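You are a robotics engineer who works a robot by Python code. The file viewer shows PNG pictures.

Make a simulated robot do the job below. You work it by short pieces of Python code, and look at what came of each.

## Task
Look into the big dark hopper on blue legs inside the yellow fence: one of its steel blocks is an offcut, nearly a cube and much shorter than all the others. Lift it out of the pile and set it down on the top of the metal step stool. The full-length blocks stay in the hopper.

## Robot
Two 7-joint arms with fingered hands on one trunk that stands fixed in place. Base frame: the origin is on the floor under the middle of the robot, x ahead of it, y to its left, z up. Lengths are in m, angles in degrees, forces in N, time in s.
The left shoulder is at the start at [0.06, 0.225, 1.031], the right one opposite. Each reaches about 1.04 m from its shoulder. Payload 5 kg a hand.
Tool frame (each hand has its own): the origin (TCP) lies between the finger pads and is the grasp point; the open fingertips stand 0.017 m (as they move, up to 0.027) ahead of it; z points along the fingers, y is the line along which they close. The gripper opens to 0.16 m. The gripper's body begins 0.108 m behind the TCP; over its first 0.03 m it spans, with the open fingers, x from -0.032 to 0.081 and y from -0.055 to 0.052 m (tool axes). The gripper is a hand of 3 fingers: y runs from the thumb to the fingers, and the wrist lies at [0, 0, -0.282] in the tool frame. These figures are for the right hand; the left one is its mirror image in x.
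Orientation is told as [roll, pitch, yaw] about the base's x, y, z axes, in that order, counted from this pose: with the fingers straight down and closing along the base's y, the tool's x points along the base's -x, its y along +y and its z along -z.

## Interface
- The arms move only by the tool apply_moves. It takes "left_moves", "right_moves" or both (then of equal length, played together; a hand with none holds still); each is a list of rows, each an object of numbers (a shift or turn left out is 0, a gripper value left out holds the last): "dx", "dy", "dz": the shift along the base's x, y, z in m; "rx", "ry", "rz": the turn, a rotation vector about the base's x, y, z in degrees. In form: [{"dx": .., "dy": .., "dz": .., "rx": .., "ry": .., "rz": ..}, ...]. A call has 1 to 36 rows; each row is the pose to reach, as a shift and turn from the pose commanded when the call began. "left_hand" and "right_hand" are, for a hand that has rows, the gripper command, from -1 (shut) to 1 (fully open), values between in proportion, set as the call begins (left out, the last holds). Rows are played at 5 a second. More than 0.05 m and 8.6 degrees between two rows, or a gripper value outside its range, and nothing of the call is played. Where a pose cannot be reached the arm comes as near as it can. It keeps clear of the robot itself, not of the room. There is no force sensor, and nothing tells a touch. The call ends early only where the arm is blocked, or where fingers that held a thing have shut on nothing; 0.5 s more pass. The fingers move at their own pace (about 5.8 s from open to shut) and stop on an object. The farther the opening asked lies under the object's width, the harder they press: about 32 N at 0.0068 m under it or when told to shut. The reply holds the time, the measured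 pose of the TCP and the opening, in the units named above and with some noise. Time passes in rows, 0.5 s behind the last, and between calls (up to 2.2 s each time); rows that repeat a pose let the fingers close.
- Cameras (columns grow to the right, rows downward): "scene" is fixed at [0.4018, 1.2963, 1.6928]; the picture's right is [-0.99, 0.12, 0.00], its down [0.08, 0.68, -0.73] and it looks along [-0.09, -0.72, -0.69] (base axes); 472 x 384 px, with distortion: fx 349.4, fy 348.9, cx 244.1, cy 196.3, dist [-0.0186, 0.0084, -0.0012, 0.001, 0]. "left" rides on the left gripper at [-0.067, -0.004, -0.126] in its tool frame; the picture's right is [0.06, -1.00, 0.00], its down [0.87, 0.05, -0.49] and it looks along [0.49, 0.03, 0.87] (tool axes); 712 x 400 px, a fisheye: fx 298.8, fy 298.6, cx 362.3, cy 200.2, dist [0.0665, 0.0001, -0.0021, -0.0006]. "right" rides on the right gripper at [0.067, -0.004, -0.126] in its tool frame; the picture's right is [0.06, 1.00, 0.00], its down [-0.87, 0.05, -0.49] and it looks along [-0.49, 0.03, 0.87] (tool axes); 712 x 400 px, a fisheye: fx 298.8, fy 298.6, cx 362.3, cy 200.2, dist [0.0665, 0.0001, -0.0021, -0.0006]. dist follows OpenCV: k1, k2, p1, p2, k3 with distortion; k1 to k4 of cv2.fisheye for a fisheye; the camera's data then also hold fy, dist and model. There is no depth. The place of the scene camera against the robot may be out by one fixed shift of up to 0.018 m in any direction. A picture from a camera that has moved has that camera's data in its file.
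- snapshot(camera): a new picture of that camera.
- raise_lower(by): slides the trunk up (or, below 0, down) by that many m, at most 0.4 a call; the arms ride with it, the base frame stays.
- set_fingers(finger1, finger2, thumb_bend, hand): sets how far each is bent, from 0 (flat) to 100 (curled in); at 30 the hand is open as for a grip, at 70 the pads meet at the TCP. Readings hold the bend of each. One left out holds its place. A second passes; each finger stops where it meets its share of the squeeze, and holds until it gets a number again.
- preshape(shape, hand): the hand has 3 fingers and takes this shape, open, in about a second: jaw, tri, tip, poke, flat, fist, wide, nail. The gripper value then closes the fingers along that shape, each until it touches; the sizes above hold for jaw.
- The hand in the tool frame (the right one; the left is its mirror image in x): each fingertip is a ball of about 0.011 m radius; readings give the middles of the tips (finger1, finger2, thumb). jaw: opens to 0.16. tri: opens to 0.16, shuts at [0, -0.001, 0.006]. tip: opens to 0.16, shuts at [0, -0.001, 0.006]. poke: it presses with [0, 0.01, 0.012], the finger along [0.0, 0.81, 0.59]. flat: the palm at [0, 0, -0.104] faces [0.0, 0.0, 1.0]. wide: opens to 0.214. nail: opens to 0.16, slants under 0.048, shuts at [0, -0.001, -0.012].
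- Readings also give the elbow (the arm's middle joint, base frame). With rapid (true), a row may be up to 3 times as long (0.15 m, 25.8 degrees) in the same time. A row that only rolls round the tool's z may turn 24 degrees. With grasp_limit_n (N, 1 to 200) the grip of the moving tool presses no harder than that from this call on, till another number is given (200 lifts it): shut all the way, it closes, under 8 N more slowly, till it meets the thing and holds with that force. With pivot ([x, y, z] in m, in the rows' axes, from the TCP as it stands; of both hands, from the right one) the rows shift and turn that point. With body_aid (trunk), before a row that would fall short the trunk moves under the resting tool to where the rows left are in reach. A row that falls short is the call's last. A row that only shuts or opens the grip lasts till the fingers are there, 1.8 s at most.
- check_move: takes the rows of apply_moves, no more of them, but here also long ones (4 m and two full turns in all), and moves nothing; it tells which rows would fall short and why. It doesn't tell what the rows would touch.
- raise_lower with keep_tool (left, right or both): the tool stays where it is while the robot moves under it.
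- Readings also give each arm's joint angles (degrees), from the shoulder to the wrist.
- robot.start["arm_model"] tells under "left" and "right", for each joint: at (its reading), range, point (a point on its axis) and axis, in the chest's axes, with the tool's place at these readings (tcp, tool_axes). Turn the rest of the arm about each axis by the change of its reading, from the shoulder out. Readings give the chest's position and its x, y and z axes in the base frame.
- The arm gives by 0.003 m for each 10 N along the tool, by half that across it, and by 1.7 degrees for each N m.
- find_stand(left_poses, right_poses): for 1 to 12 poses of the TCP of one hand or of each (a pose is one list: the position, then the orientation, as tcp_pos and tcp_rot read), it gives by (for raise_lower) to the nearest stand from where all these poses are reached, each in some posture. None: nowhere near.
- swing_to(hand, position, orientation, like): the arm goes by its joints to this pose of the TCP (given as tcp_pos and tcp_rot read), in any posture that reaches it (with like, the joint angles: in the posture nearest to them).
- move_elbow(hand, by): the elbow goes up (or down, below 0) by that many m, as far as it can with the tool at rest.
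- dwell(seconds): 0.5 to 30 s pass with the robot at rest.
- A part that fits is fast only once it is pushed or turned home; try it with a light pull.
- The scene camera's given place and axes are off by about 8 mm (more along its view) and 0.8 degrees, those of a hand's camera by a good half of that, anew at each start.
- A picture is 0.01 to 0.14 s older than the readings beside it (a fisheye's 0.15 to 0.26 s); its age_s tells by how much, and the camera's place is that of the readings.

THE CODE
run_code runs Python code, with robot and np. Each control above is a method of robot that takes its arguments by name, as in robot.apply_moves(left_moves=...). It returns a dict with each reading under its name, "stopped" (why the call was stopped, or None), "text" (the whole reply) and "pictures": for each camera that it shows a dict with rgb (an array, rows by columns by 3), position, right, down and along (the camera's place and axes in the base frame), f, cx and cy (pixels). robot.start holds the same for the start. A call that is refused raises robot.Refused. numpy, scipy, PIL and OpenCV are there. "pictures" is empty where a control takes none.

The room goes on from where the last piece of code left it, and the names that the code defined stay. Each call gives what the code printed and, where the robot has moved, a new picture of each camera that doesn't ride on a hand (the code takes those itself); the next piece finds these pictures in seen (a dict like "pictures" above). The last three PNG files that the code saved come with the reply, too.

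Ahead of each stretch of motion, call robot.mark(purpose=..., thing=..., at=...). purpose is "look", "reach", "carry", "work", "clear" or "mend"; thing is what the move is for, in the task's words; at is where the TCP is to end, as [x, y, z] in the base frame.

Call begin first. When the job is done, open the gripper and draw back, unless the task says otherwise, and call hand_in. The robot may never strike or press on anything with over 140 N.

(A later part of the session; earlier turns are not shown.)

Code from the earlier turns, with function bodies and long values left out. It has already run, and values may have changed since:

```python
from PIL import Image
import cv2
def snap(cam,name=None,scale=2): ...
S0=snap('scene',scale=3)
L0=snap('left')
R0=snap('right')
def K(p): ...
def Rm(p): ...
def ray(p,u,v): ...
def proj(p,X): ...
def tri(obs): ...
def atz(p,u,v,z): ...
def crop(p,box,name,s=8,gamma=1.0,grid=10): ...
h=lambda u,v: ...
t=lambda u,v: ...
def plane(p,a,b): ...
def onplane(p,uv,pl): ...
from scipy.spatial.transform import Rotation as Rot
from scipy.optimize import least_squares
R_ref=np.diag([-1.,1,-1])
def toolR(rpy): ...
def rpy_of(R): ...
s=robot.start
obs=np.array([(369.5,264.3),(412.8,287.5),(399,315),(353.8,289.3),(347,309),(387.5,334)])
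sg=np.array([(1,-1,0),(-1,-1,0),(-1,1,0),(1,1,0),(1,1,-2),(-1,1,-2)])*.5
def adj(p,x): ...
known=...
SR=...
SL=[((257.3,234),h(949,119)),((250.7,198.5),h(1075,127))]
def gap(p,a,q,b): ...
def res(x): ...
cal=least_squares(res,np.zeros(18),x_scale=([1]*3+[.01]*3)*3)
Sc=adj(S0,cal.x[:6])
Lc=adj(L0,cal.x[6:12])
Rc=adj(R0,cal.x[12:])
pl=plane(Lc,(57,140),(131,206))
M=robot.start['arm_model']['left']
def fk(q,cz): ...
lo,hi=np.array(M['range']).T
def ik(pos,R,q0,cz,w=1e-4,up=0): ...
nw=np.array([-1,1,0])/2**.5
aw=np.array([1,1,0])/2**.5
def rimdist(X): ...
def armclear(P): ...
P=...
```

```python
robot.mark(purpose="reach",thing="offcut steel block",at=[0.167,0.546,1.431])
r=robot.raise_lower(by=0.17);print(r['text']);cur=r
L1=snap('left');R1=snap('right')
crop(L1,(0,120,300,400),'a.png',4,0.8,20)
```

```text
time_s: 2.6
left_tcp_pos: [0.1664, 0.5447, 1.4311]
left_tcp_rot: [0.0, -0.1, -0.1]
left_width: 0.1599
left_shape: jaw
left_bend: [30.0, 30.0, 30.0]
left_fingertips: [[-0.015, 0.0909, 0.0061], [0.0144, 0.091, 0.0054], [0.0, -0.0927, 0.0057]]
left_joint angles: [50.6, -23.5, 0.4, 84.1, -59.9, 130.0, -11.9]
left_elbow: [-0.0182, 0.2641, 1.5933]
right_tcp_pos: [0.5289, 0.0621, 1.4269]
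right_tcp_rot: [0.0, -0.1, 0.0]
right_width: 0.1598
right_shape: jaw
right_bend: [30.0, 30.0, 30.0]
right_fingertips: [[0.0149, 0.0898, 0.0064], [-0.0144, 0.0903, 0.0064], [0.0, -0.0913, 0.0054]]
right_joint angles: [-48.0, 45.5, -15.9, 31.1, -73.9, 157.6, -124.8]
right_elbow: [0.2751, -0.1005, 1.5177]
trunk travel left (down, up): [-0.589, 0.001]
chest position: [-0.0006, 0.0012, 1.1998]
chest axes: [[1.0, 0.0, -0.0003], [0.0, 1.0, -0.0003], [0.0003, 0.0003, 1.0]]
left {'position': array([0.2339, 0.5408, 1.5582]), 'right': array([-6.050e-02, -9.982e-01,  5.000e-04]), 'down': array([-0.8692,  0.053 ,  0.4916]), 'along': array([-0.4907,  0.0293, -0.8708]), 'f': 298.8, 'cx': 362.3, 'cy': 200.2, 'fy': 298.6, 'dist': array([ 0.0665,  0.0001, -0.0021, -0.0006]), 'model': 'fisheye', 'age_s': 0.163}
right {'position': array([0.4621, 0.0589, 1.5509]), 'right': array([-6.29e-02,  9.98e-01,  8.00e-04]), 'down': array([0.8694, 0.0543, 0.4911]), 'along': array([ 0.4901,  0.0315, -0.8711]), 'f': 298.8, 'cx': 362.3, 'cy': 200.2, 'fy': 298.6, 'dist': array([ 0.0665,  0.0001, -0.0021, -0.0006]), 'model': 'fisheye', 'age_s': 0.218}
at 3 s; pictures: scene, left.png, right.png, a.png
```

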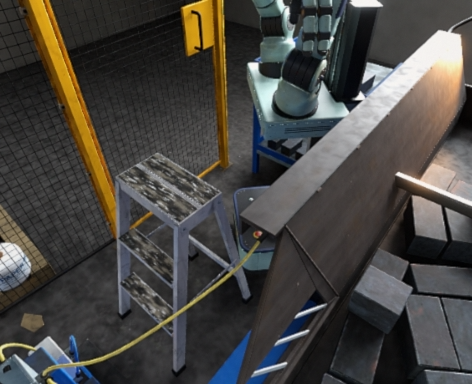

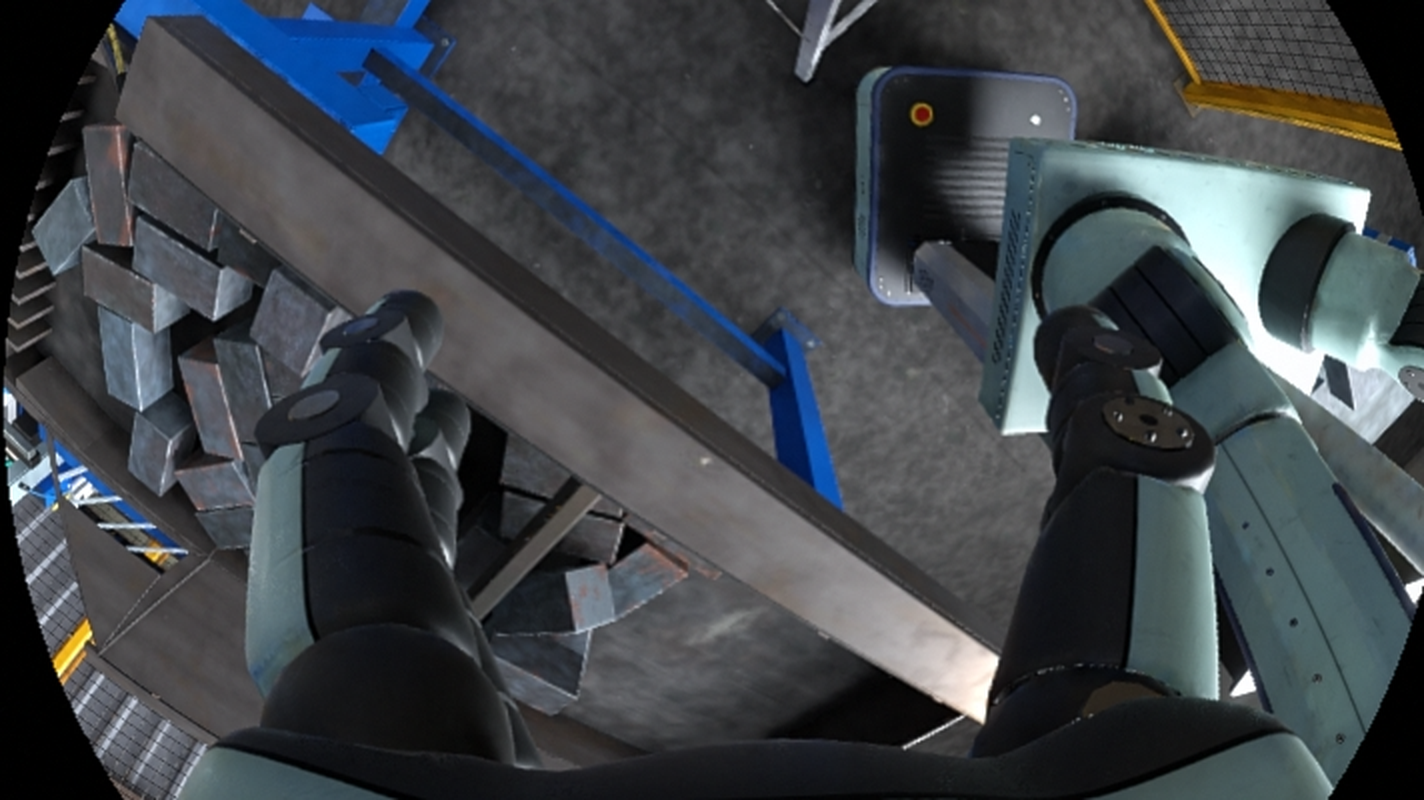

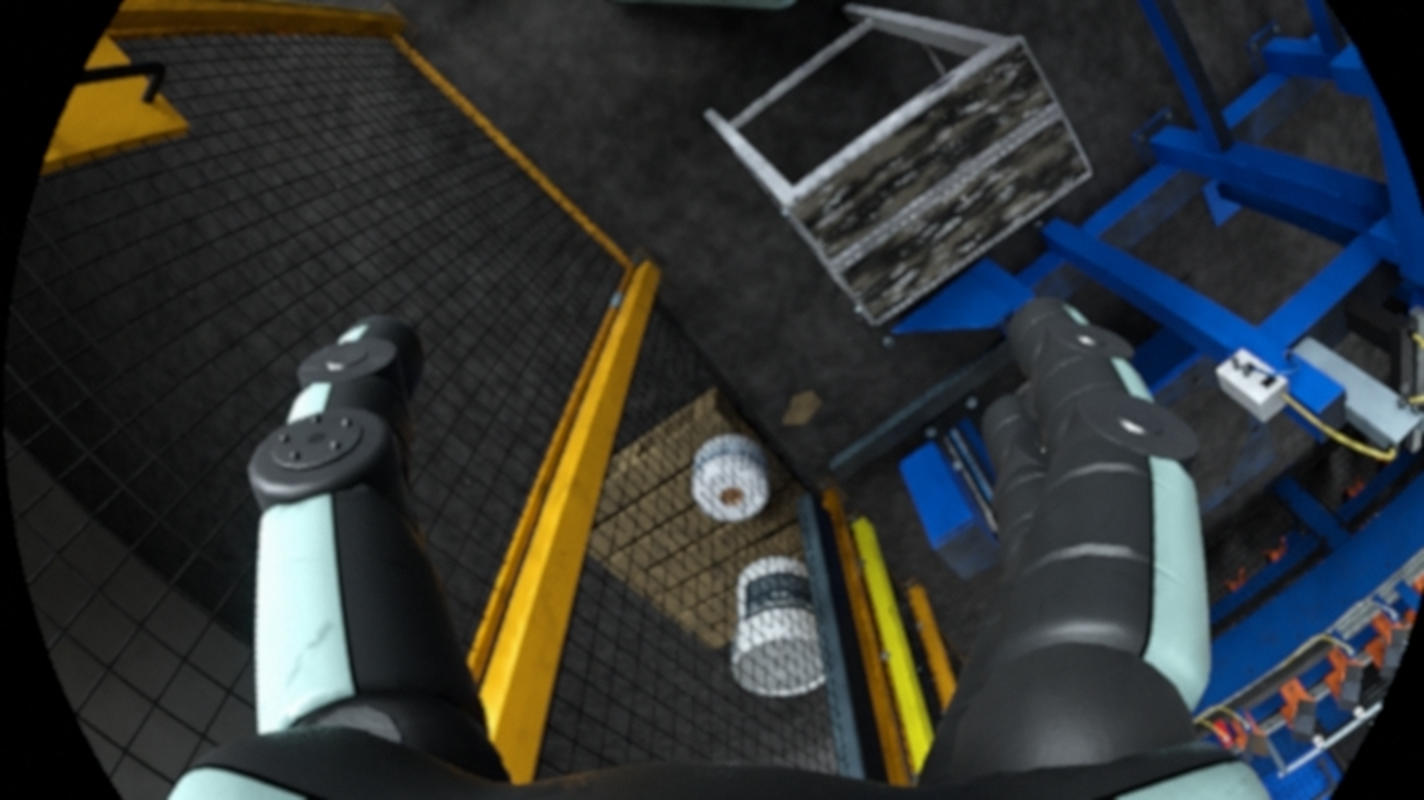

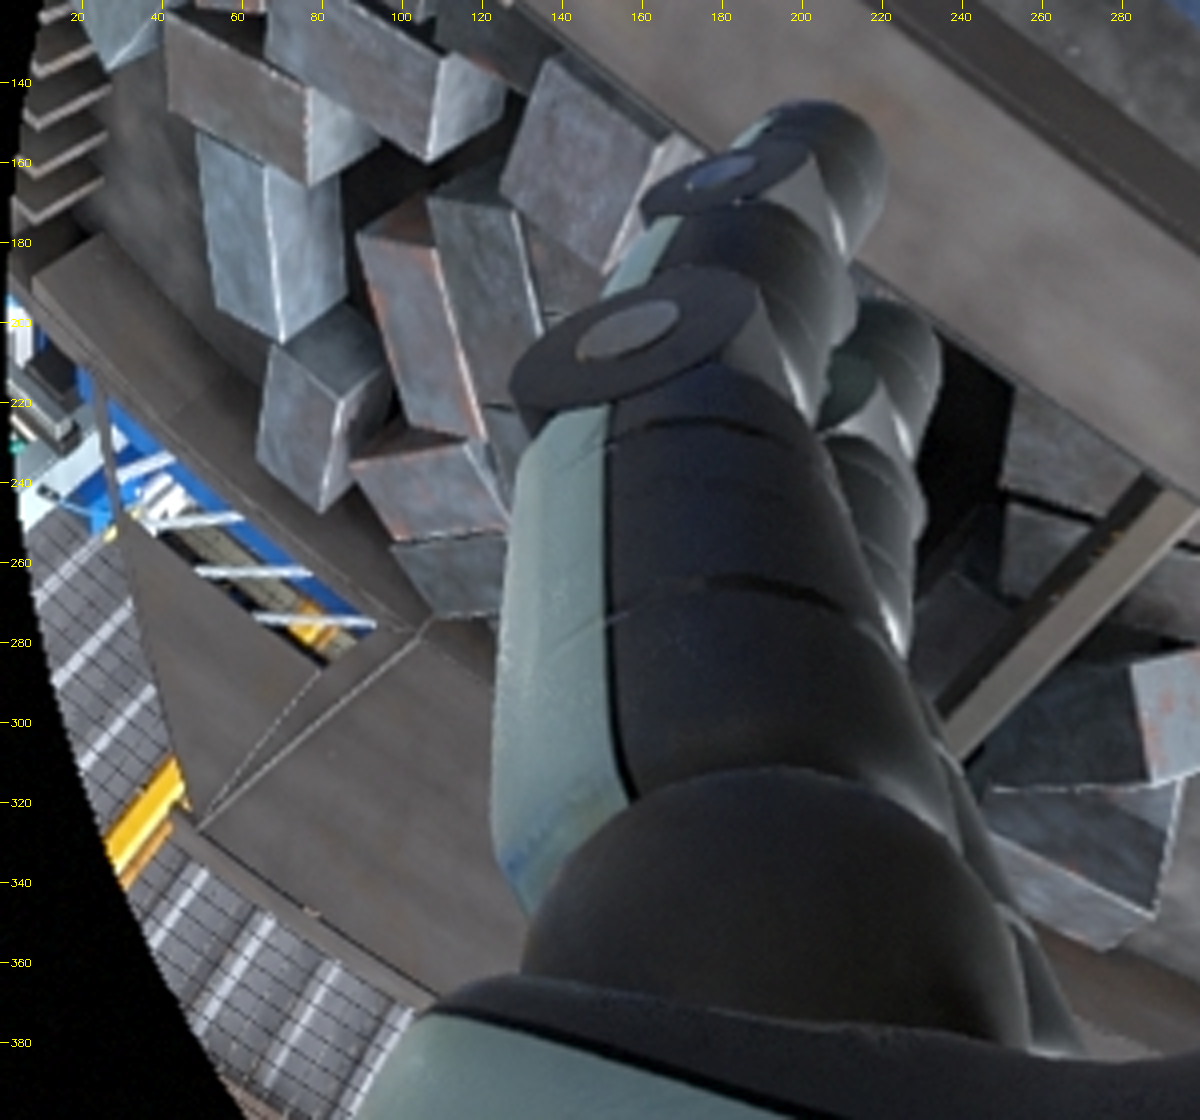

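```python
L1c=adj(L1,cal.x[6:12]);R1c=adj(R1,cal.x[12:])
crop(L1,(100,105,200,205),'a.png',10,0.8,10)
crop(L1,(0,0,180,280),'b.png',5,0.7,20)
crop(L1,(215,195,395,385),'c.png',6,0.6,20)
for n,a,b in [('A',obs[0],(163,158)),('B',obs[1],(150,188)),('C',obs[2],(124,166)),('D',obs[3],(137,134))]:
    print(n,tri([(Sc,*a),(L1c,*b)]))
print('rim in',tri([(Sc,*t(826,705)),(L1c,*h(116,116))]))
print('rim out',tri([(Sc,*t(721,645)),(L1c,*h(148,17))]))
print('tab',tri([(Sc,319,189),(L1c,*h(247,236))]))
for a,b,c in zip([x[0] for x in SR],[x[1] for x in SR],[(785,209),(1022,37),(1092,175),(875,325)]):
    print(tri([(Sc,*a),(Rc,*b),(R1c,*h(*c))]))
```

```text
A (array([0.0843, 0.9196, 1.0995]), [0.0014, 0.0014])
B (array([0.0227, 0.9809, 1.0975]), [0.0034, 0.0034])
C (array([0.0746, 1.0311, 1.0959]), [0.0046, 0.0046])
D (array([0.1353, 0.9686, 1.0943]), [0.0028, 0.0028])
rim in (array([0.294 , 0.939 , 1.2457]), [0.0021, 0.0021])
rim out (array([0.3456, 0.8873, 1.2457]), [0.0017, 0.0017])
tab (array([0.1919, 0.8417, 1.2478]), [0.0016, 0.0016])
(array([0.5937, 0.1384, 0.849 ]), [0.0024, 0.0003, 0.0026])
(array([0.3572, 0.3971, 0.8453]), [0.0022, 0.0021, 0.0008])
(array([0.503 , 0.5296, 0.8427]), [0.0007, 0.0025, 0.0019])
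(array([0.7375, 0.2709, 0.8448]), [0.0014, 0.0013, 0.0006])
at 3 s; pictures: a.png, b.png, c.png
```

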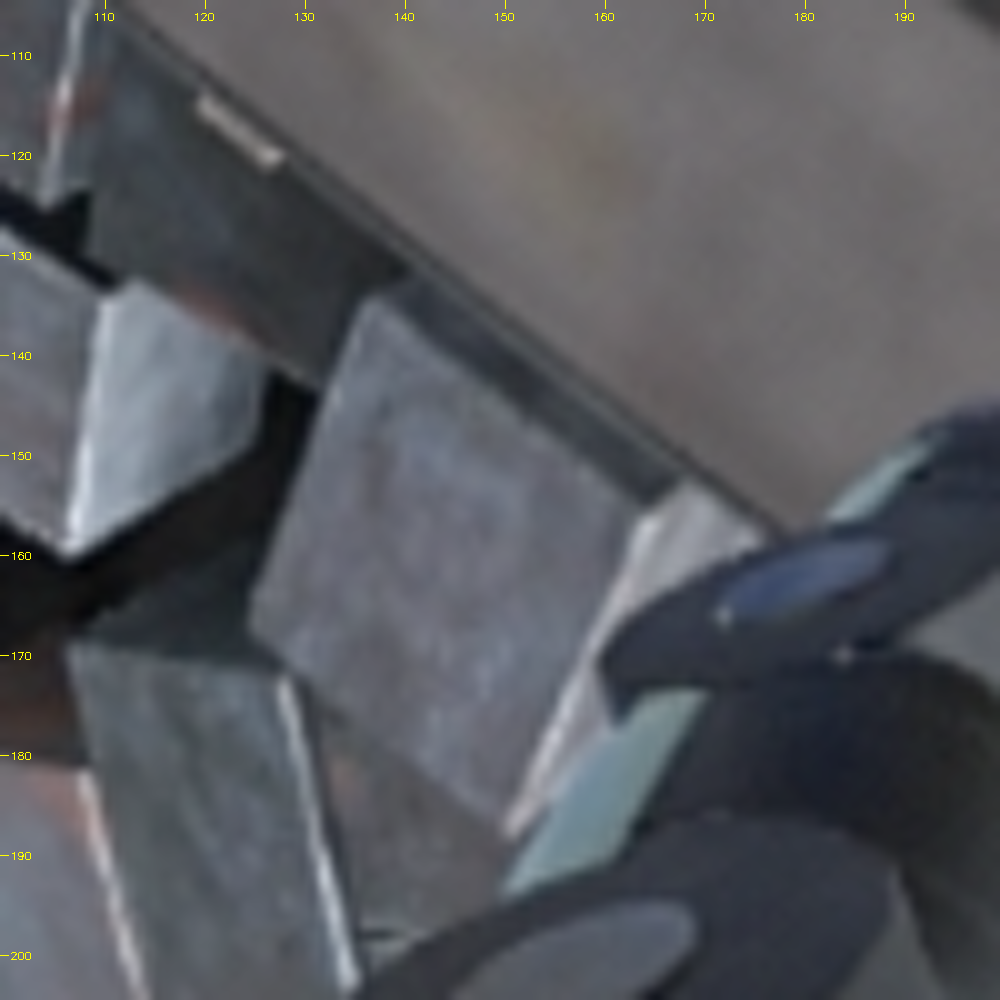

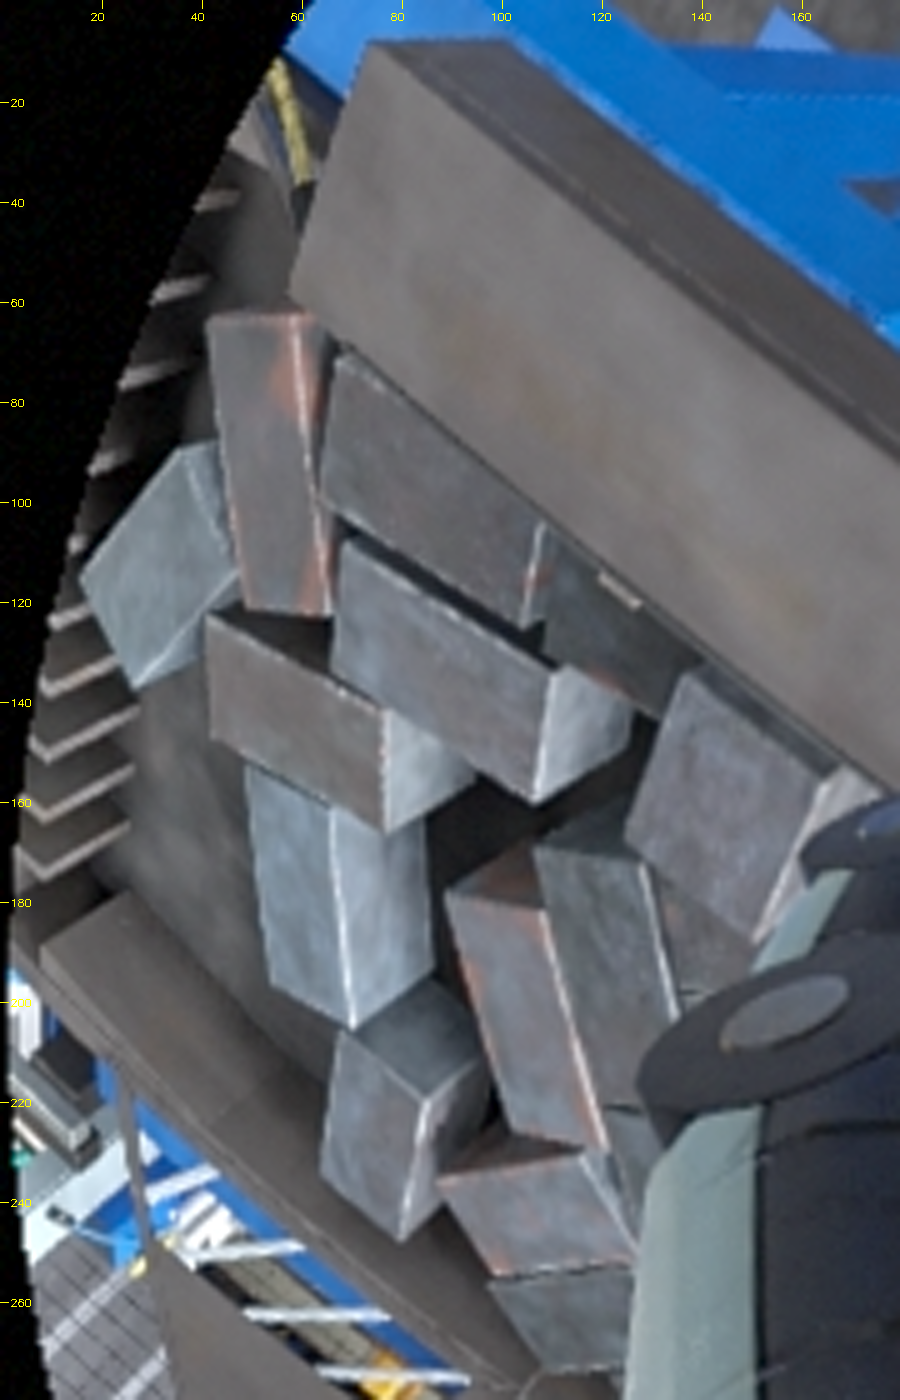

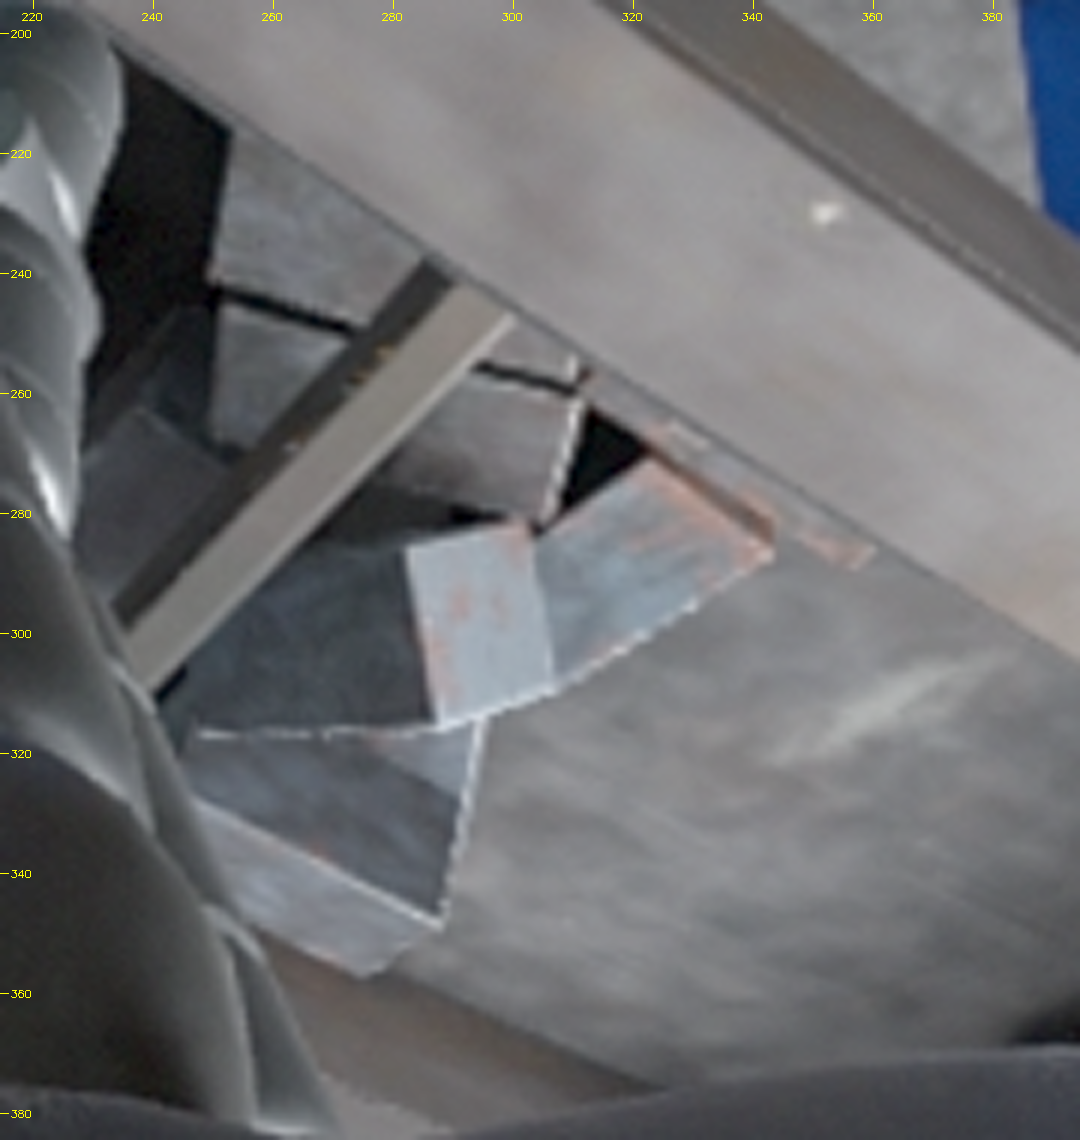

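```python
def dims(c): 
    c=np.array(c);return np.linalg.norm(c-np.roll(c,-1,0),axis=1).round(3)
# far block, seen in L0 and L1
pts=[tri([(Lc,*a),(L1c,*b)]) for a,b in [((27,239.5),(67,205.5)),((45.5,255.5),(84.7,219.5)),((46,283),(80,247.7)),((27.5,266.5),(63.5,234))]]
print(pts,dims([p[0] for p in pts]))
pts=[tri([(Sc,*a),(L1c,*b)]) for a,b in [((418,366),(106.5,169)),((440,296.5),(135.5,198))]]
print(pts)
for nm,c in dict(a=[(67,205.5),(84.7,219.5),(80,247.7),(63.5,234)],b=[(68,107),(110,134),(106.5,160),(65.5,134)],c=[(41,123),(76.5,141.5),(76.5,166),(41.5,147)],d=[(41,63),(58,62),(65,122.5),(49,122)],e=[(37,89),(47,114),(27,137),(15.5,114)],f=[(89,178),(108,182),(120.5,230),(101.5,226)],g=[(67,70),(108,104),(104,125),(64,100)]).items():
    c=[atz(L1c,*q,1.01) for q in c];print(nm,np.mean(c,0).round(3),dims(c))
for c in [[(404,293),(440,296.5),(461,369),(418,366)],[(378,248),(409,262),(372,386),(330,369)],[(411,195),(441,199),(447,241),(414,236)]]:
    c=[atz(Sc,*q,1.0) for q in c];print(np.round(c,3).tolist(),dims(c))
obsL=np.array([(164,156),(150.7,188),(124.3,167),(136.5,134)])
f=lambda x:np.r_[(proj(Sc,x[:3]+Rot.from_euler('xyz',x[3:6],degrees=True).apply(sg*x[6:9]))-obs-x[9:11]).ravel(),(proj(L1c,x[:3]+Rot.from_euler('xyz',x[3:6],degrees=True).apply(sg[:4]*x[6:9]))-obsL-x[11:13]).ravel(),x[9:]*.2]
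r=least_squares(f,[0.08,.97,1.1,0,0,-45,.09,.07,.08,0,0,0,0],x_scale=[.01]*3+[1]*3+[.01]*3+[1]*4);print(r.x.round(4).tolist(),np.abs(r.fun).max())
# rectified view
def rect(p,center,name,fov=60,n=900,up=np.array([0,0,1.]),gamma=.7):
    z=np.array(center)-p['position'];z/=np.linalg.norm(z);x=np.cross(z,up);x/=np.linalg.norm(x);y=np.cross(z,x)
    u,v=np.meshgrid(*[np.linspace(-1,1,n)*np.tan(np.radians(fov/2))]*2)
    X=p['position']+z+u.reshape(-1,1)*x+v.reshape(-1,1)*y
    m=proj(p,X).reshape(n,n,2).astype(np.float32)
    a=cv2.remap(np.asarray(p['rgb']).astype(np.uint8),m[...,0],m[...,1],cv2.INTER_CUBIC)
    Image.fromarray((255*(a/255.)**gamma).astype(np.uint8)).save(name)
rect(L1c,[0.08,1.1,1.0],'a.png',n=1100)
```

```text
[(array([-0.0422,  1.4256,  1.0099]), [0.0001, 0.0001]), (array([-0.0896,  1.3662,  1.0131]), [0.001, 0.001]), (array([-0.1923,  1.4689,  1.0146]), [0.0014, 0.0014]), (array([-0.1386,  1.5237,  1.0131]), [0.003, 0.003])] [0.076 0.145 0.077 0.138]
[(array([0.0678, 1.1128, 1.0719]), [0.0026, 0.0026]), (array([0.0037, 1.0168, 1.1171]), [0.0114, 0.0114])]
a [-0.119  1.45   1.01 ] [0.074 0.149 0.075 0.145]
b [0.147 1.211 1.01 ] [0.15  0.074 0.15  0.077]
c [0.139 1.343 1.01 ] [0.148 0.074 0.149 0.075]
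d [0.269 1.295 1.01 ] [0.072 0.15  0.07  0.153]
e [0.24  1.424 1.01 ] [0.072 0.146 0.077 0.154]
f [-0.05   1.251  1.01 ] [0.071 0.15  0.075 0.154]
g [0.227 1.179 1.01 ] [0.151 0.055 0.145 0.077]
[[-0.017, 0.938, 1.0], [-0.092, 0.956, 1.0], [-0.052, 1.106, 1.0], [0.027, 1.091, 1.0]] [0.078 0.155 0.08  0.159]
[[-0.009, 0.811, 1.0], [-0.066, 0.86, 1.0], [0.127, 1.114, 1.0], [0.195, 1.075, 1.0]] [0.076 0.319 0.078 0.334]
[[-0.18, 0.638, 1.0], [-0.258, 0.664, 1.0], [-0.192, 0.81, 1.0], [-0.116, 0.784, 1.0]] [0.082 0.16  0.08  0.16 ]
[0.0791, 0.9765, 1.0971, -1.2364, 0.78, -44.7555, 0.0877, 0.0717, 0.0776, -1.3227, 0.8585, -1.0242, 1.9469] 0.3908455495115828
at 3 s; pictures: a.png
```

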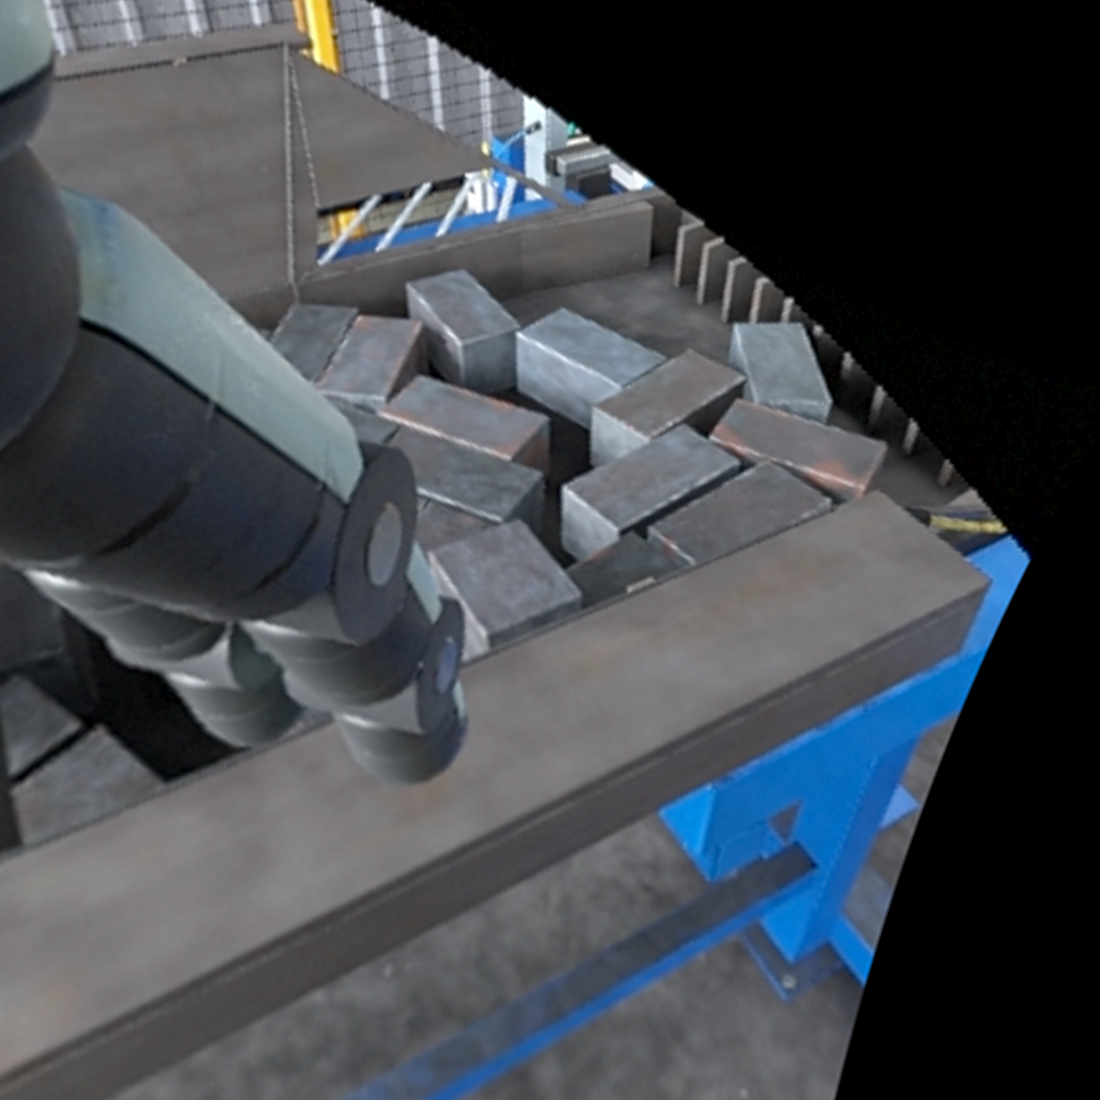

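```python
C=np.array([0.079,0.976,1.059])
print('bar',onplane(Sc,(397,172),(np.array([0,.647,0]),nw)))
def Rg(tilt,yaw=-45): return toolR([0,tilt,yaw])
print(Rg(20).round(3))
q0=np.array(cur['left_joint angles'])
for tl in [10,15,20,25,30]:
    R=Rg(tl);g=C-0.01*R[:,2]
    q,e=ik(g,R,np.array([93,43,5,44,-29,87,-69.]),1.2,up=1e-3);P,_=fk(q,1.2)
    cam=g+R@[-.081,0,-.138]
    print(tl,q.round(),round(e,4),P[3].round(3),armclear(P),'cam wall',round(cam@nw-.647/2**.5,3))
from scipy.interpolate import CubicSpline
from scipy.spatial.transform import Slerp
def path(pts,Rs,n,ease=(True,True)):
    pts=np.array(pts,float);d=np.r_[0,np.cumsum(np.linalg.norm(np.diff(pts,axis=0),axis=1))];d/=d[-1]
    cs=CubicSpline(d,pts,bc_type='natural');sl=Slerp(d,Rot.from_matrix(np.array(Rs)))
    u=(np.arange(n)+.5)/n;v=np.ones(n)
    if ease[0]:v*=np.sin(np.minimum(u/.25,1)*np.pi/2)
    if ease[1]:v*=np.sin(np.minimum((1-u)/.25,1)*np.pi/2)
    s=np.clip(np.cumsum(v)/v.sum(),0,1)
    return [(cs(a),sl(a).as_matrix()) for a in s]
def rows(poses,p0,R0):
    out=[]
    for p,R in poses:
        rv=Rot.from_matrix(R@R0.T).as_rotvec(degrees=True);d=p-p0
        out.append(dict(zip(['dx','dy','dz','rx','ry','rz'],map(float,np.r_[d,rv]))))
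    return out
def sim(poses,q,cz=1.2,every=1):
    for i,(p,R) in enumerate(poses):
        q,e=ik(p,R,q,cz,w=1e-3);P,_=fk(q,cz)
        if i%every==0 or i==len(poses)-1:print(i,p.round(3),'s',round(p@nw-.647/2**.5,3),q.round(),round(e,4),P[3].round(3),armclear(P))
    return q
Rgr=Rg(20);G=C-0.01*Rgr[:,2]
pc=np.array([0.1666,0.545,1.431]);Rc_=toolR([0,0,0])
pre=np.array([0.085,0.935,1.20])
ps=path([pc,[0.085,0.73,1.385],[0.07,0.865,1.305],pre],[Rc_,Rg(10,-25),Rg(19,-42),Rgr],16)
q=sim(ps,q0)
q=sim(path([pre,G],[Rgr,Rgr],6),q)
print(robot.check_move(left_moves=rows(ps+path([pre,G],[Rgr,Rgr],6),pc,Rc_))['text'])
```

```text
bar [-0.39905312  0.24794688  0.74339748]
[[-0.664  0.707 -0.242]
 [ 0.664  0.707  0.242]
 [ 0.342 -0.    -0.94 ]]
10 [ 84.  39.  -1.  42. -34.  86. -63.] 0.0 [0.086 0.587 1.376] [0.119, 0.113, 0.141] cam wall 0.071
15 [ 82.  35.  -2.  51. -35.  77. -56.] 0.0 [0.094 0.574 1.399] [0.141, 0.116, 0.121] cam wall 0.06
20 [ 80.  32.  -4.  58. -38.  70. -48.] 0.0 [0.103 0.563 1.416] [0.157, 0.107, 0.101] cam wall 0.05
25 [ 77.  30.  -5.  63. -43.  63. -40.] 0.0 [0.111 0.554 1.428] [0.17, 0.091, 0.08] cam wall 0.041
30 [ 74.  29.  -7.  68. -49.  59. -31.] 0.0 [0.119 0.546 1.437] [0.179, 0.07, 0.058] cam wall 0.033
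0 [0.163 0.551 1.43 ] s -0.183 [ 51. -23.  -0.  84. -60. 130. -14.] 0.0 [-0.017  0.269  1.594] [0.249, 0.39, 0.211]
1 [0.154 0.57  1.426] s -0.163 [ 50. -21.  -3.  82. -61. 129. -18.] 0.0 [-0.012  0.279  1.594] [0.248, 0.388, 0.199]
2 [0.139 0.597 1.421] s -0.134 [ 51. -19.  -6.  80. -62. 128. -25.] 0.0 [-0.003  0.293  1.593] [0.247, 0.386, 0.183]
3 [0.123 0.63  1.414] s -0.1 [ 51. -16. -10.  77. -62. 127. -32.] 0.0 [0.009 0.311 1.591] [0.246, 0.382, 0.168]
4 [0.108 0.663 1.406] s -0.065 [ 51. -12. -13.  74. -61. 124. -39.] 0.0 [0.022 0.331 1.588] [0.244, 0.377, 0.158]
5 [0.095 0.697 1.396] s -0.032 [ 52.  -9. -17.  70. -59. 121. -46.] 0.0 [0.037 0.352 1.582] [0.243, 0.37, 0.148]
6 [0.085 0.731 1.385] s -0.0 [ 54.  -4. -20.  67. -57. 118. -52.] 0.0 [0.052 0.374 1.575] [0.241, 0.361, 0.137]
7 [0.077 0.766 1.37 ] s 0.03 [ 56.  -1. -22.  64. -53. 113. -56.] 0.0 [0.066 0.395 1.566] [0.238, 0.351, 0.126]
8 [0.072 0.8   1.353] s 0.057 [ 58.   3. -23.  62. -49. 108. -60.] 0.0 [0.078 0.416 1.555] [0.235, 0.337, 0.12]
9 [0.07  0.832 1.333] s 0.081 [ 60.   7. -24.  60. -46. 102. -62.] 0.0 [0.088 0.435 1.544] [0.232, 0.321, 0.117]
10 [0.07 0.86 1.31] s 0.102 [ 61.  10. -23.  60. -43.  96. -63.] 0.0 [0.096 0.451 1.533] [0.228, 0.305, 0.118]
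11 [0.072 0.885 1.282] s 0.117 [ 63.  13. -23.  59. -40.  92. -63.] 0.0 [0.104 0.47  1.518] [0.223, 0.284, 0.121]
12 [0.076 0.906 1.252] s 0.129 [ 65.  17. -22.  58. -37.  88. -62.] 0.0 [0.11  0.487 1.503] [0.216, 0.262, 0.122]
13 [0.081 0.921 1.225] s 0.137 [ 66.  20. -22.  58. -35.  85. -61.] 0.0 [0.115 0.501 1.489] [0.211, 0.242, 0.12]
14 [0.084 0.931 1.206] s 0.142 [ 67.  22. -22.  57. -34.  83. -60.] 0.0 [0.118 0.51  1.479] [0.206, 0.225, 0.119]
15 [0.085 0.935 1.2  ] s 0.144 [ 67.  22. -21.  57. -33.  82. -60.] 0.0 [0.12  0.513 1.476] [0.205, 0.219, 0.118]
0 [0.085 0.939 1.187] s 0.147 [ 67.  23. -21.  58. -33.  81. -59.] 0.0 [0.12  0.517 1.471] [0.202, 0.207, 0.116]
1 [0.084 0.947 1.161] s 0.152 [ 68.  25. -21.  58. -31.  77. -58.] 0.0 [0.122 0.526 1.461] [0.197, 0.184, 0.113]
2 [0.083 0.954 1.134] s 0.158 [ 69.  27. -20.  59. -30.  74. -56.] 0.0 [0.124 0.535 1.45 ] [0.19, 0.161, 0.109]
3 [0.082 0.962 1.108] s 0.164 [ 70.  29. -20.  59. -28.  72. -55.] 0.0 [0.126 0.545 1.436] [0.182, 0.138, 0.106]
4 [0.082 0.97  1.082] s 0.17 [ 71.  32. -19.  58. -27.  69. -54.] 0.0 [0.127 0.555 1.422] [0.173, 0.116, 0.103]
5 [0.081 0.974 1.068] s 0.173 [ 71.  33. -19.  58. -26.  68. -54.] 0.0 [0.128 0.56  1.414] [0.167, 0.106, 0.101]
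every row is in reach
left fingertips at the last pose, as now bent (base frame): [[0.154, 1.03, 1.059], [0.134, 1.05, 1.069], [0.015, 0.91, 1.065]]
at 3 s; pictures: scene
```

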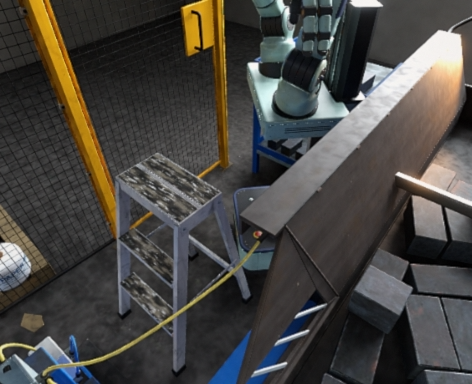

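```python
def sa(X): return np.array([X@nw-.647/2**.5,X@aw,X[2]]).round(3)
top=atz(Sc,286,225,1.245);print(sa(top))
print('knee',sa(onplane(Sc,(338,295.5),(top,aw))))
for a,b in [((36,352),(50,327)),((73,317),(105,279))]:
    X,e=tri([(Lc,*a),(L1c,*b)]);print('far',sa(X),e)
pl=plane(L1c,(291,241),(237,300))
print('bar',sa(onplane(Sc,(398,171.5),pl)),sa(onplane(Sc,(471,201),pl)))
pl=plane(L1c,(286,237),(233,295))
print('bar',sa(onplane(Sc,(395.5,175),pl)),sa(onplane(Sc,(471,206),pl)))
print('floor edge',[sa(atz(Sc,*q,.94)) for q in [(312,349),(345,298),(390,226)]])
crop(S0,(250,160,430,384),'a.png',6,0.55,10)
```

```text
[0.003 0.841 1.245]
knee [0.122 0.841 1.143]
far [1.755 1.083 0.982] [0.0064, 0.0064]
far [0.736 0.777 1.04 ] [0.0039, 0.0039]
bar [0.078 0.428 1.134] [0.249 0.427 1.133]
bar [0.077 0.439 1.129] [0.253 0.44  1.13 ]
floor edge [array([0.113, 0.859, 0.94 ]), array([0.114, 0.705, 0.94 ]), array([0.112, 0.415, 0.94 ])]
at 3 s; pictures: a.png
```

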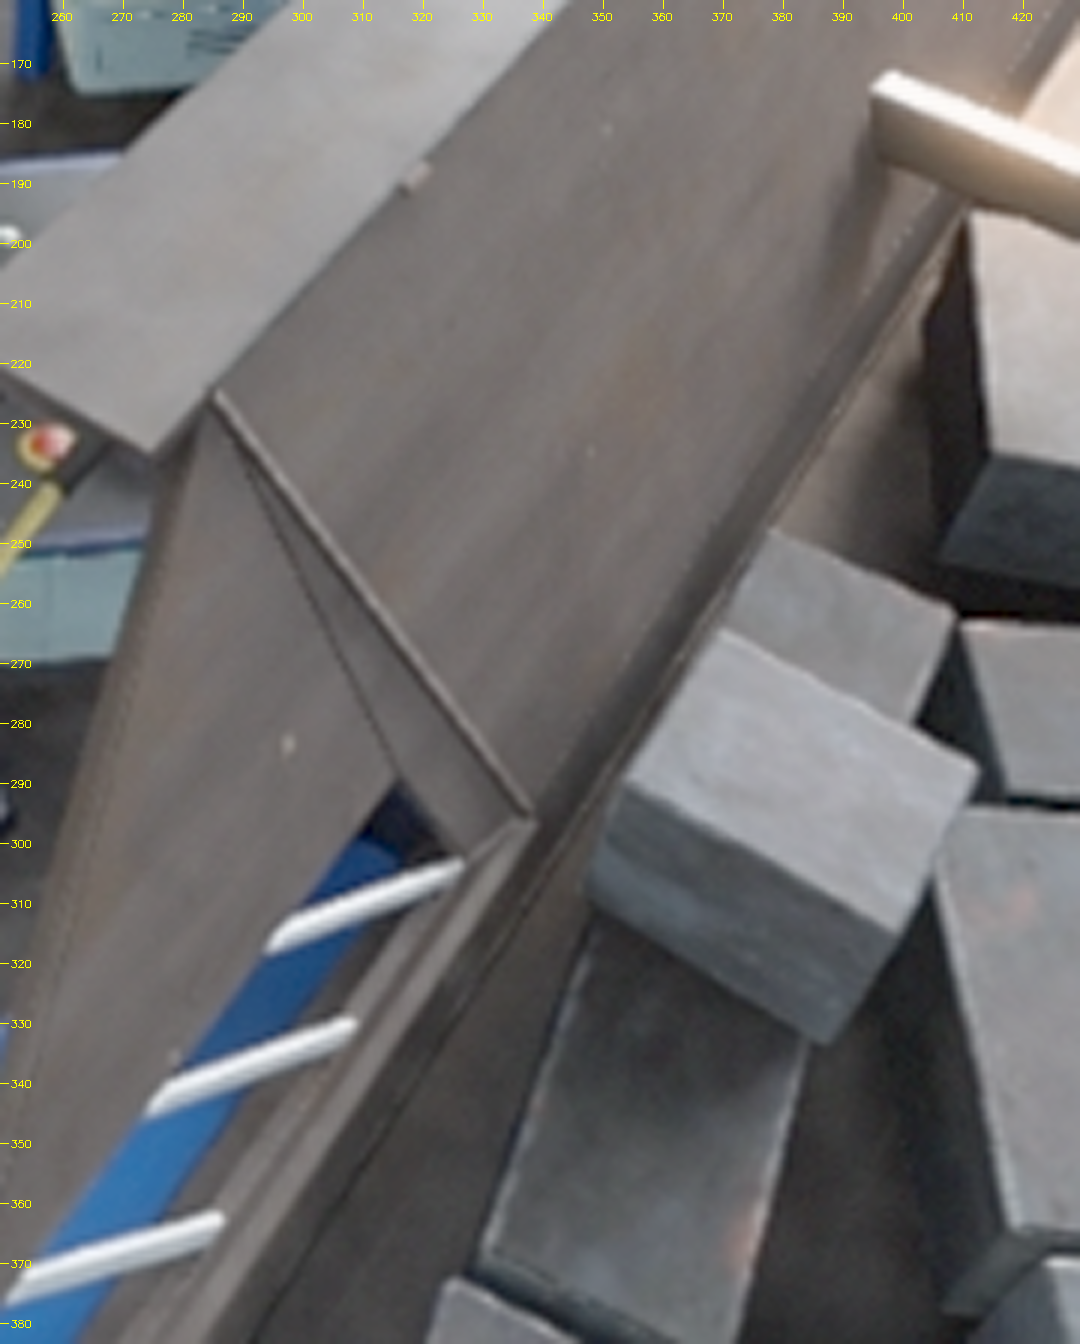

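```python
def Rt(tilt,yaw=135,az=135):
    ax=np.array([np.sin(np.radians(az)),-np.cos(np.radians(az)),0])
    return Rot.from_rotvec(ax*np.radians(tilt)).as_matrix()@toolR([0,0,yaw])
Rgr=Rt(15);print(Rgr.round(3),rpy_of(Rgr));G=C-0.01*Rgr[:,2]
prof=np.array([(-.078,.9),(-.078,1.248),(0.005,1.248),(.122,1.075),(.122,.94)])
def walld(X):
    X=np.atleast_2d(X);Q=np.c_[X@nw-.647/2**.5,X[:,2]];d=[]
    for a,b in zip(prof[:-1],prof[1:]):
        u=np.clip((Q-a)@(b-a)/((b-a)@(b-a)),0,1);d.append(np.linalg.norm(Q-a-u[:,None]*(b-a),axis=1))
    return float(np.min(d))
def box(a,b,n=5): return np.array(np.meshgrid(*[np.linspace(a[i],b[i],n) for i in range(3)])).reshape(3,-1).T
HP=np.r_[box([-.03,-.104,-.1],[.03,.104,.027]),box([-.085,-.057,-.15],[.035,.057,-.105]),box([-.045,-.05,-.28],[.045,.05,-.15])]
pre=G-0.11*Rgr[:,2];print(G,pre)
ps=path([pc,[0.11,0.71,1.395],[0.09,0.865,1.32],pre],[Rc_,Rt(8,55),Rt(16,115),Rgr],24)
q=sim(ps,q0,every=2)
print([round(walld(p+HP@R.T),3) for p,R in ps],walld(G+HP@Rgr.T))
q=sim(path([pre,G],[Rgr,Rgr],6),q,every=5)
print(max(np.degrees(Rot.from_matrix(a[1]@b[1].T).magnitude()) for a,b in zip(ps[1:],ps[:-1])))
print(robot.check_move(left_moves=rows(ps+path([pre,G],[Rgr,Rgr],6),pc,Rc_))['text'])
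```

```text
[[ 0.683 -0.707 -0.183]
 [-0.683 -0.707  0.183]
 [-0.259  0.    -0.966]] [  0. -15. 135.]
[0.08083013 0.97416987 1.06865926] [0.10096152 0.95403848 1.1749111 ]
0 [0.165 0.548 1.43 ] s -0.187 [ 51. -23.   0.  84. -60. 130. -11.] 0.0 [-0.018  0.267  1.594] [0.249, 0.39, 0.214]
2 [0.156 0.572 1.426] s -0.163 [ 53. -22.  -2.  83. -59. 127.  -5.] 0.0 [-0.009  0.274  1.595] [0.25, 0.391, 0.198]
4 [0.14  0.614 1.418] s -0.122 [ 56. -19.  -4.  80. -57. 123.   6.] 0.0 [0.006 0.29  1.595] [0.25, 0.391, 0.176]
6 [0.123 0.663 1.407] s -0.076 [ 59. -14.  -7.  76. -55. 119.  19.] 0.0 [0.026 0.317 1.591] [0.248, 0.386, 0.159]
8 [0.109 0.713 1.394] s -0.03 [ 62.  -8. -10.  70. -53. 116.  33.] 0.0 [0.047 0.353 1.583] [0.245, 0.373, 0.146]
10 [0.099 0.764 1.378] s 0.013 [ 64.  -2. -12.  65. -49. 111.  50.] 0.0 [0.063 0.386 1.57 ] [0.24, 0.356, 0.13]
12 [0.093 0.813 1.356] s 0.052 [ 66.   4. -14.  60. -46. 107.  68.] 0.0 [0.079 0.423 1.551] [0.233, 0.333, 0.119]
14 [0.09  0.857 1.327] s 0.085 [ 67.  11. -16.  55. -44. 103.  87.] 0.0 [0.094 0.458 1.528] [0.225, 0.305, 0.115]
16 [0.091 0.892 1.289] s 0.109 [ 69.  17. -17.  50. -41. 101.  96.] 0.0 [0.104 0.491 1.501] [0.213, 0.272, 0.116]
18 [0.094 0.921 1.245] s 0.127 [ 71.  22. -17.  48. -37.  97. 103.] 0.0 [0.11  0.517 1.474] [0.2, 0.24, 0.121]
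20 [0.098 0.941 1.203] s 0.139 [ 72.  27. -17.  46. -34.  93. 110.] 0.0 [0.115 0.536 1.451] [0.187, 0.21, 0.121]
22 [0.101 0.953 1.178] s 0.145 [ 73.  29. -17.  45. -32.  91. 114.] 0.0 [0.118 0.547 1.435] [0.178, 0.192, 0.121]
23 [0.101 0.954 1.175] s 0.146 [ 73.  30. -17.  45. -32.  91. 115.] 0.0 [0.118 0.549 1.433] [0.176, 0.19, 0.121]
[0.156, 0.155, 0.153, 0.15, 0.146, 0.138, 0.132, 0.122, 0.111, 0.099, 0.085, 0.073, 0.062, 0.049, 0.04, 0.045, 0.048, 0.049, 0.047, 0.045, 0.042, 0.04, 0.039, 0.038] 0.021981339592702598
0 [0.099 0.956 1.164] s 0.149 [ 73.  30. -17.  46. -31.  89. 115.] 0.0 [0.118 0.551 1.431] [0.175, 0.185, 0.121]
5 [0.081 0.974 1.069] s 0.174 [ 76.  36. -15.  51. -26.  76. 120.] 0.0 [0.113 0.572 1.398] [0.148, 0.114, 0.121]
9.264017218300715
every row is in reach
left fingertips at the last pose, as now bent (base frame): [[0.005, 0.921, 1.068], [0.025, 0.901, 1.06], [0.145, 1.04, 1.065]]
at 3 s; pictures: scene
```

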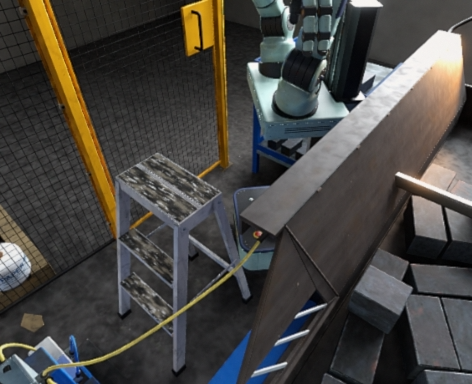

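```python
ps=path([pc,[0.11,0.71,1.405],[0.085,0.87,1.325],pre],[Rc_,Rt(8,55),Rt(17,115),Rgr],28)
print(min(walld(p+HP@R.T) for p,R in ps))
rw=rows(ps,pc,Rc_);ck=robot.check_move(left_moves=rw)['text'];print(ck)
def show(r): print(r['stopped'],{k:v for k,v in r.items() if k.startswith('left') or k in('time_s','chest position')})
if ck.startswith('every'):
    robot.mark(purpose="reach",thing="offcut steel block",at=pre.tolist())
    cur=robot.apply_moves(left_moves=rw,left_hand=0.5);show(cur);pc,Rc_=ps[-1]
    L2=snap('left');S2=snap('scene',scale=3)
```

```text
0.03844331999204825
every row is in reach
left fingertips at the last pose, as now bent (base frame): [[0.025, 0.901, 1.174], [0.046, 0.881, 1.166], [0.165, 1.02, 1.171]]
None {'time_s': 8.7, 'left_tcp_pos': [0.0999, 0.9539, 1.1769], 'left_tcp_rot': [0.2, -15.0, 134.8], 'left_width': 0.1173, 'left_shape': 'jaw', 'left_bend': [40.0, 40.0, 41.0], 'left_fingertips': [[-0.015, 0.0696, 0.0053], [0.0152, 0.0703, 0.0058], [0.0004, -0.0719, 0.0057]], 'left_joint angles': [73.1, 29.9, -16.2, 44.7, -32.5, 91.7, 114.3], 'left_elbow': [0.1158, 0.5486, 1.4322], "left joints allow a turn about the tool's z of": [290.0, -60.0], 'chest position': [0.0009, -0.0005, 1.2014]}
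left {'position': array([0.0809, 0.9797, 1.3146]), 'right': array([ 0.75  ,  0.6611, -0.02  ]), 'down': array([ 0.6442, -0.7233,  0.2488]), 'along': array([ 0.15  , -0.1995, -0.9684]), 'f': 298.8, 'cx': 362.3, 'cy': 200.2, 'fy': 298.6, 'dist': array([ 0.0665,  0.0001, -0.0021, -0.0006]), 'model': 'fisheye', 'age_s': 0.18}
scene {'position': array([0.4018, 1.2963, 1.6928]), 'right': array([-0.9929,  0.1189,  0.    ]), 'down': array([ 0.0818,  0.6832, -0.7256]), 'along': array([-0.0863, -0.7205, -0.6881]), 'f': 349.4, 'cx': 244.1, 'cy': 196.3, 'fy': 348.9, 'dist': array([-0.0186,  0.0084, -0.0012,  0.001 ,  0.    ]), 'model': 'radial', 'age_s': 0.04}
at 9 s; pictures: scene, left.png, scene.png
```

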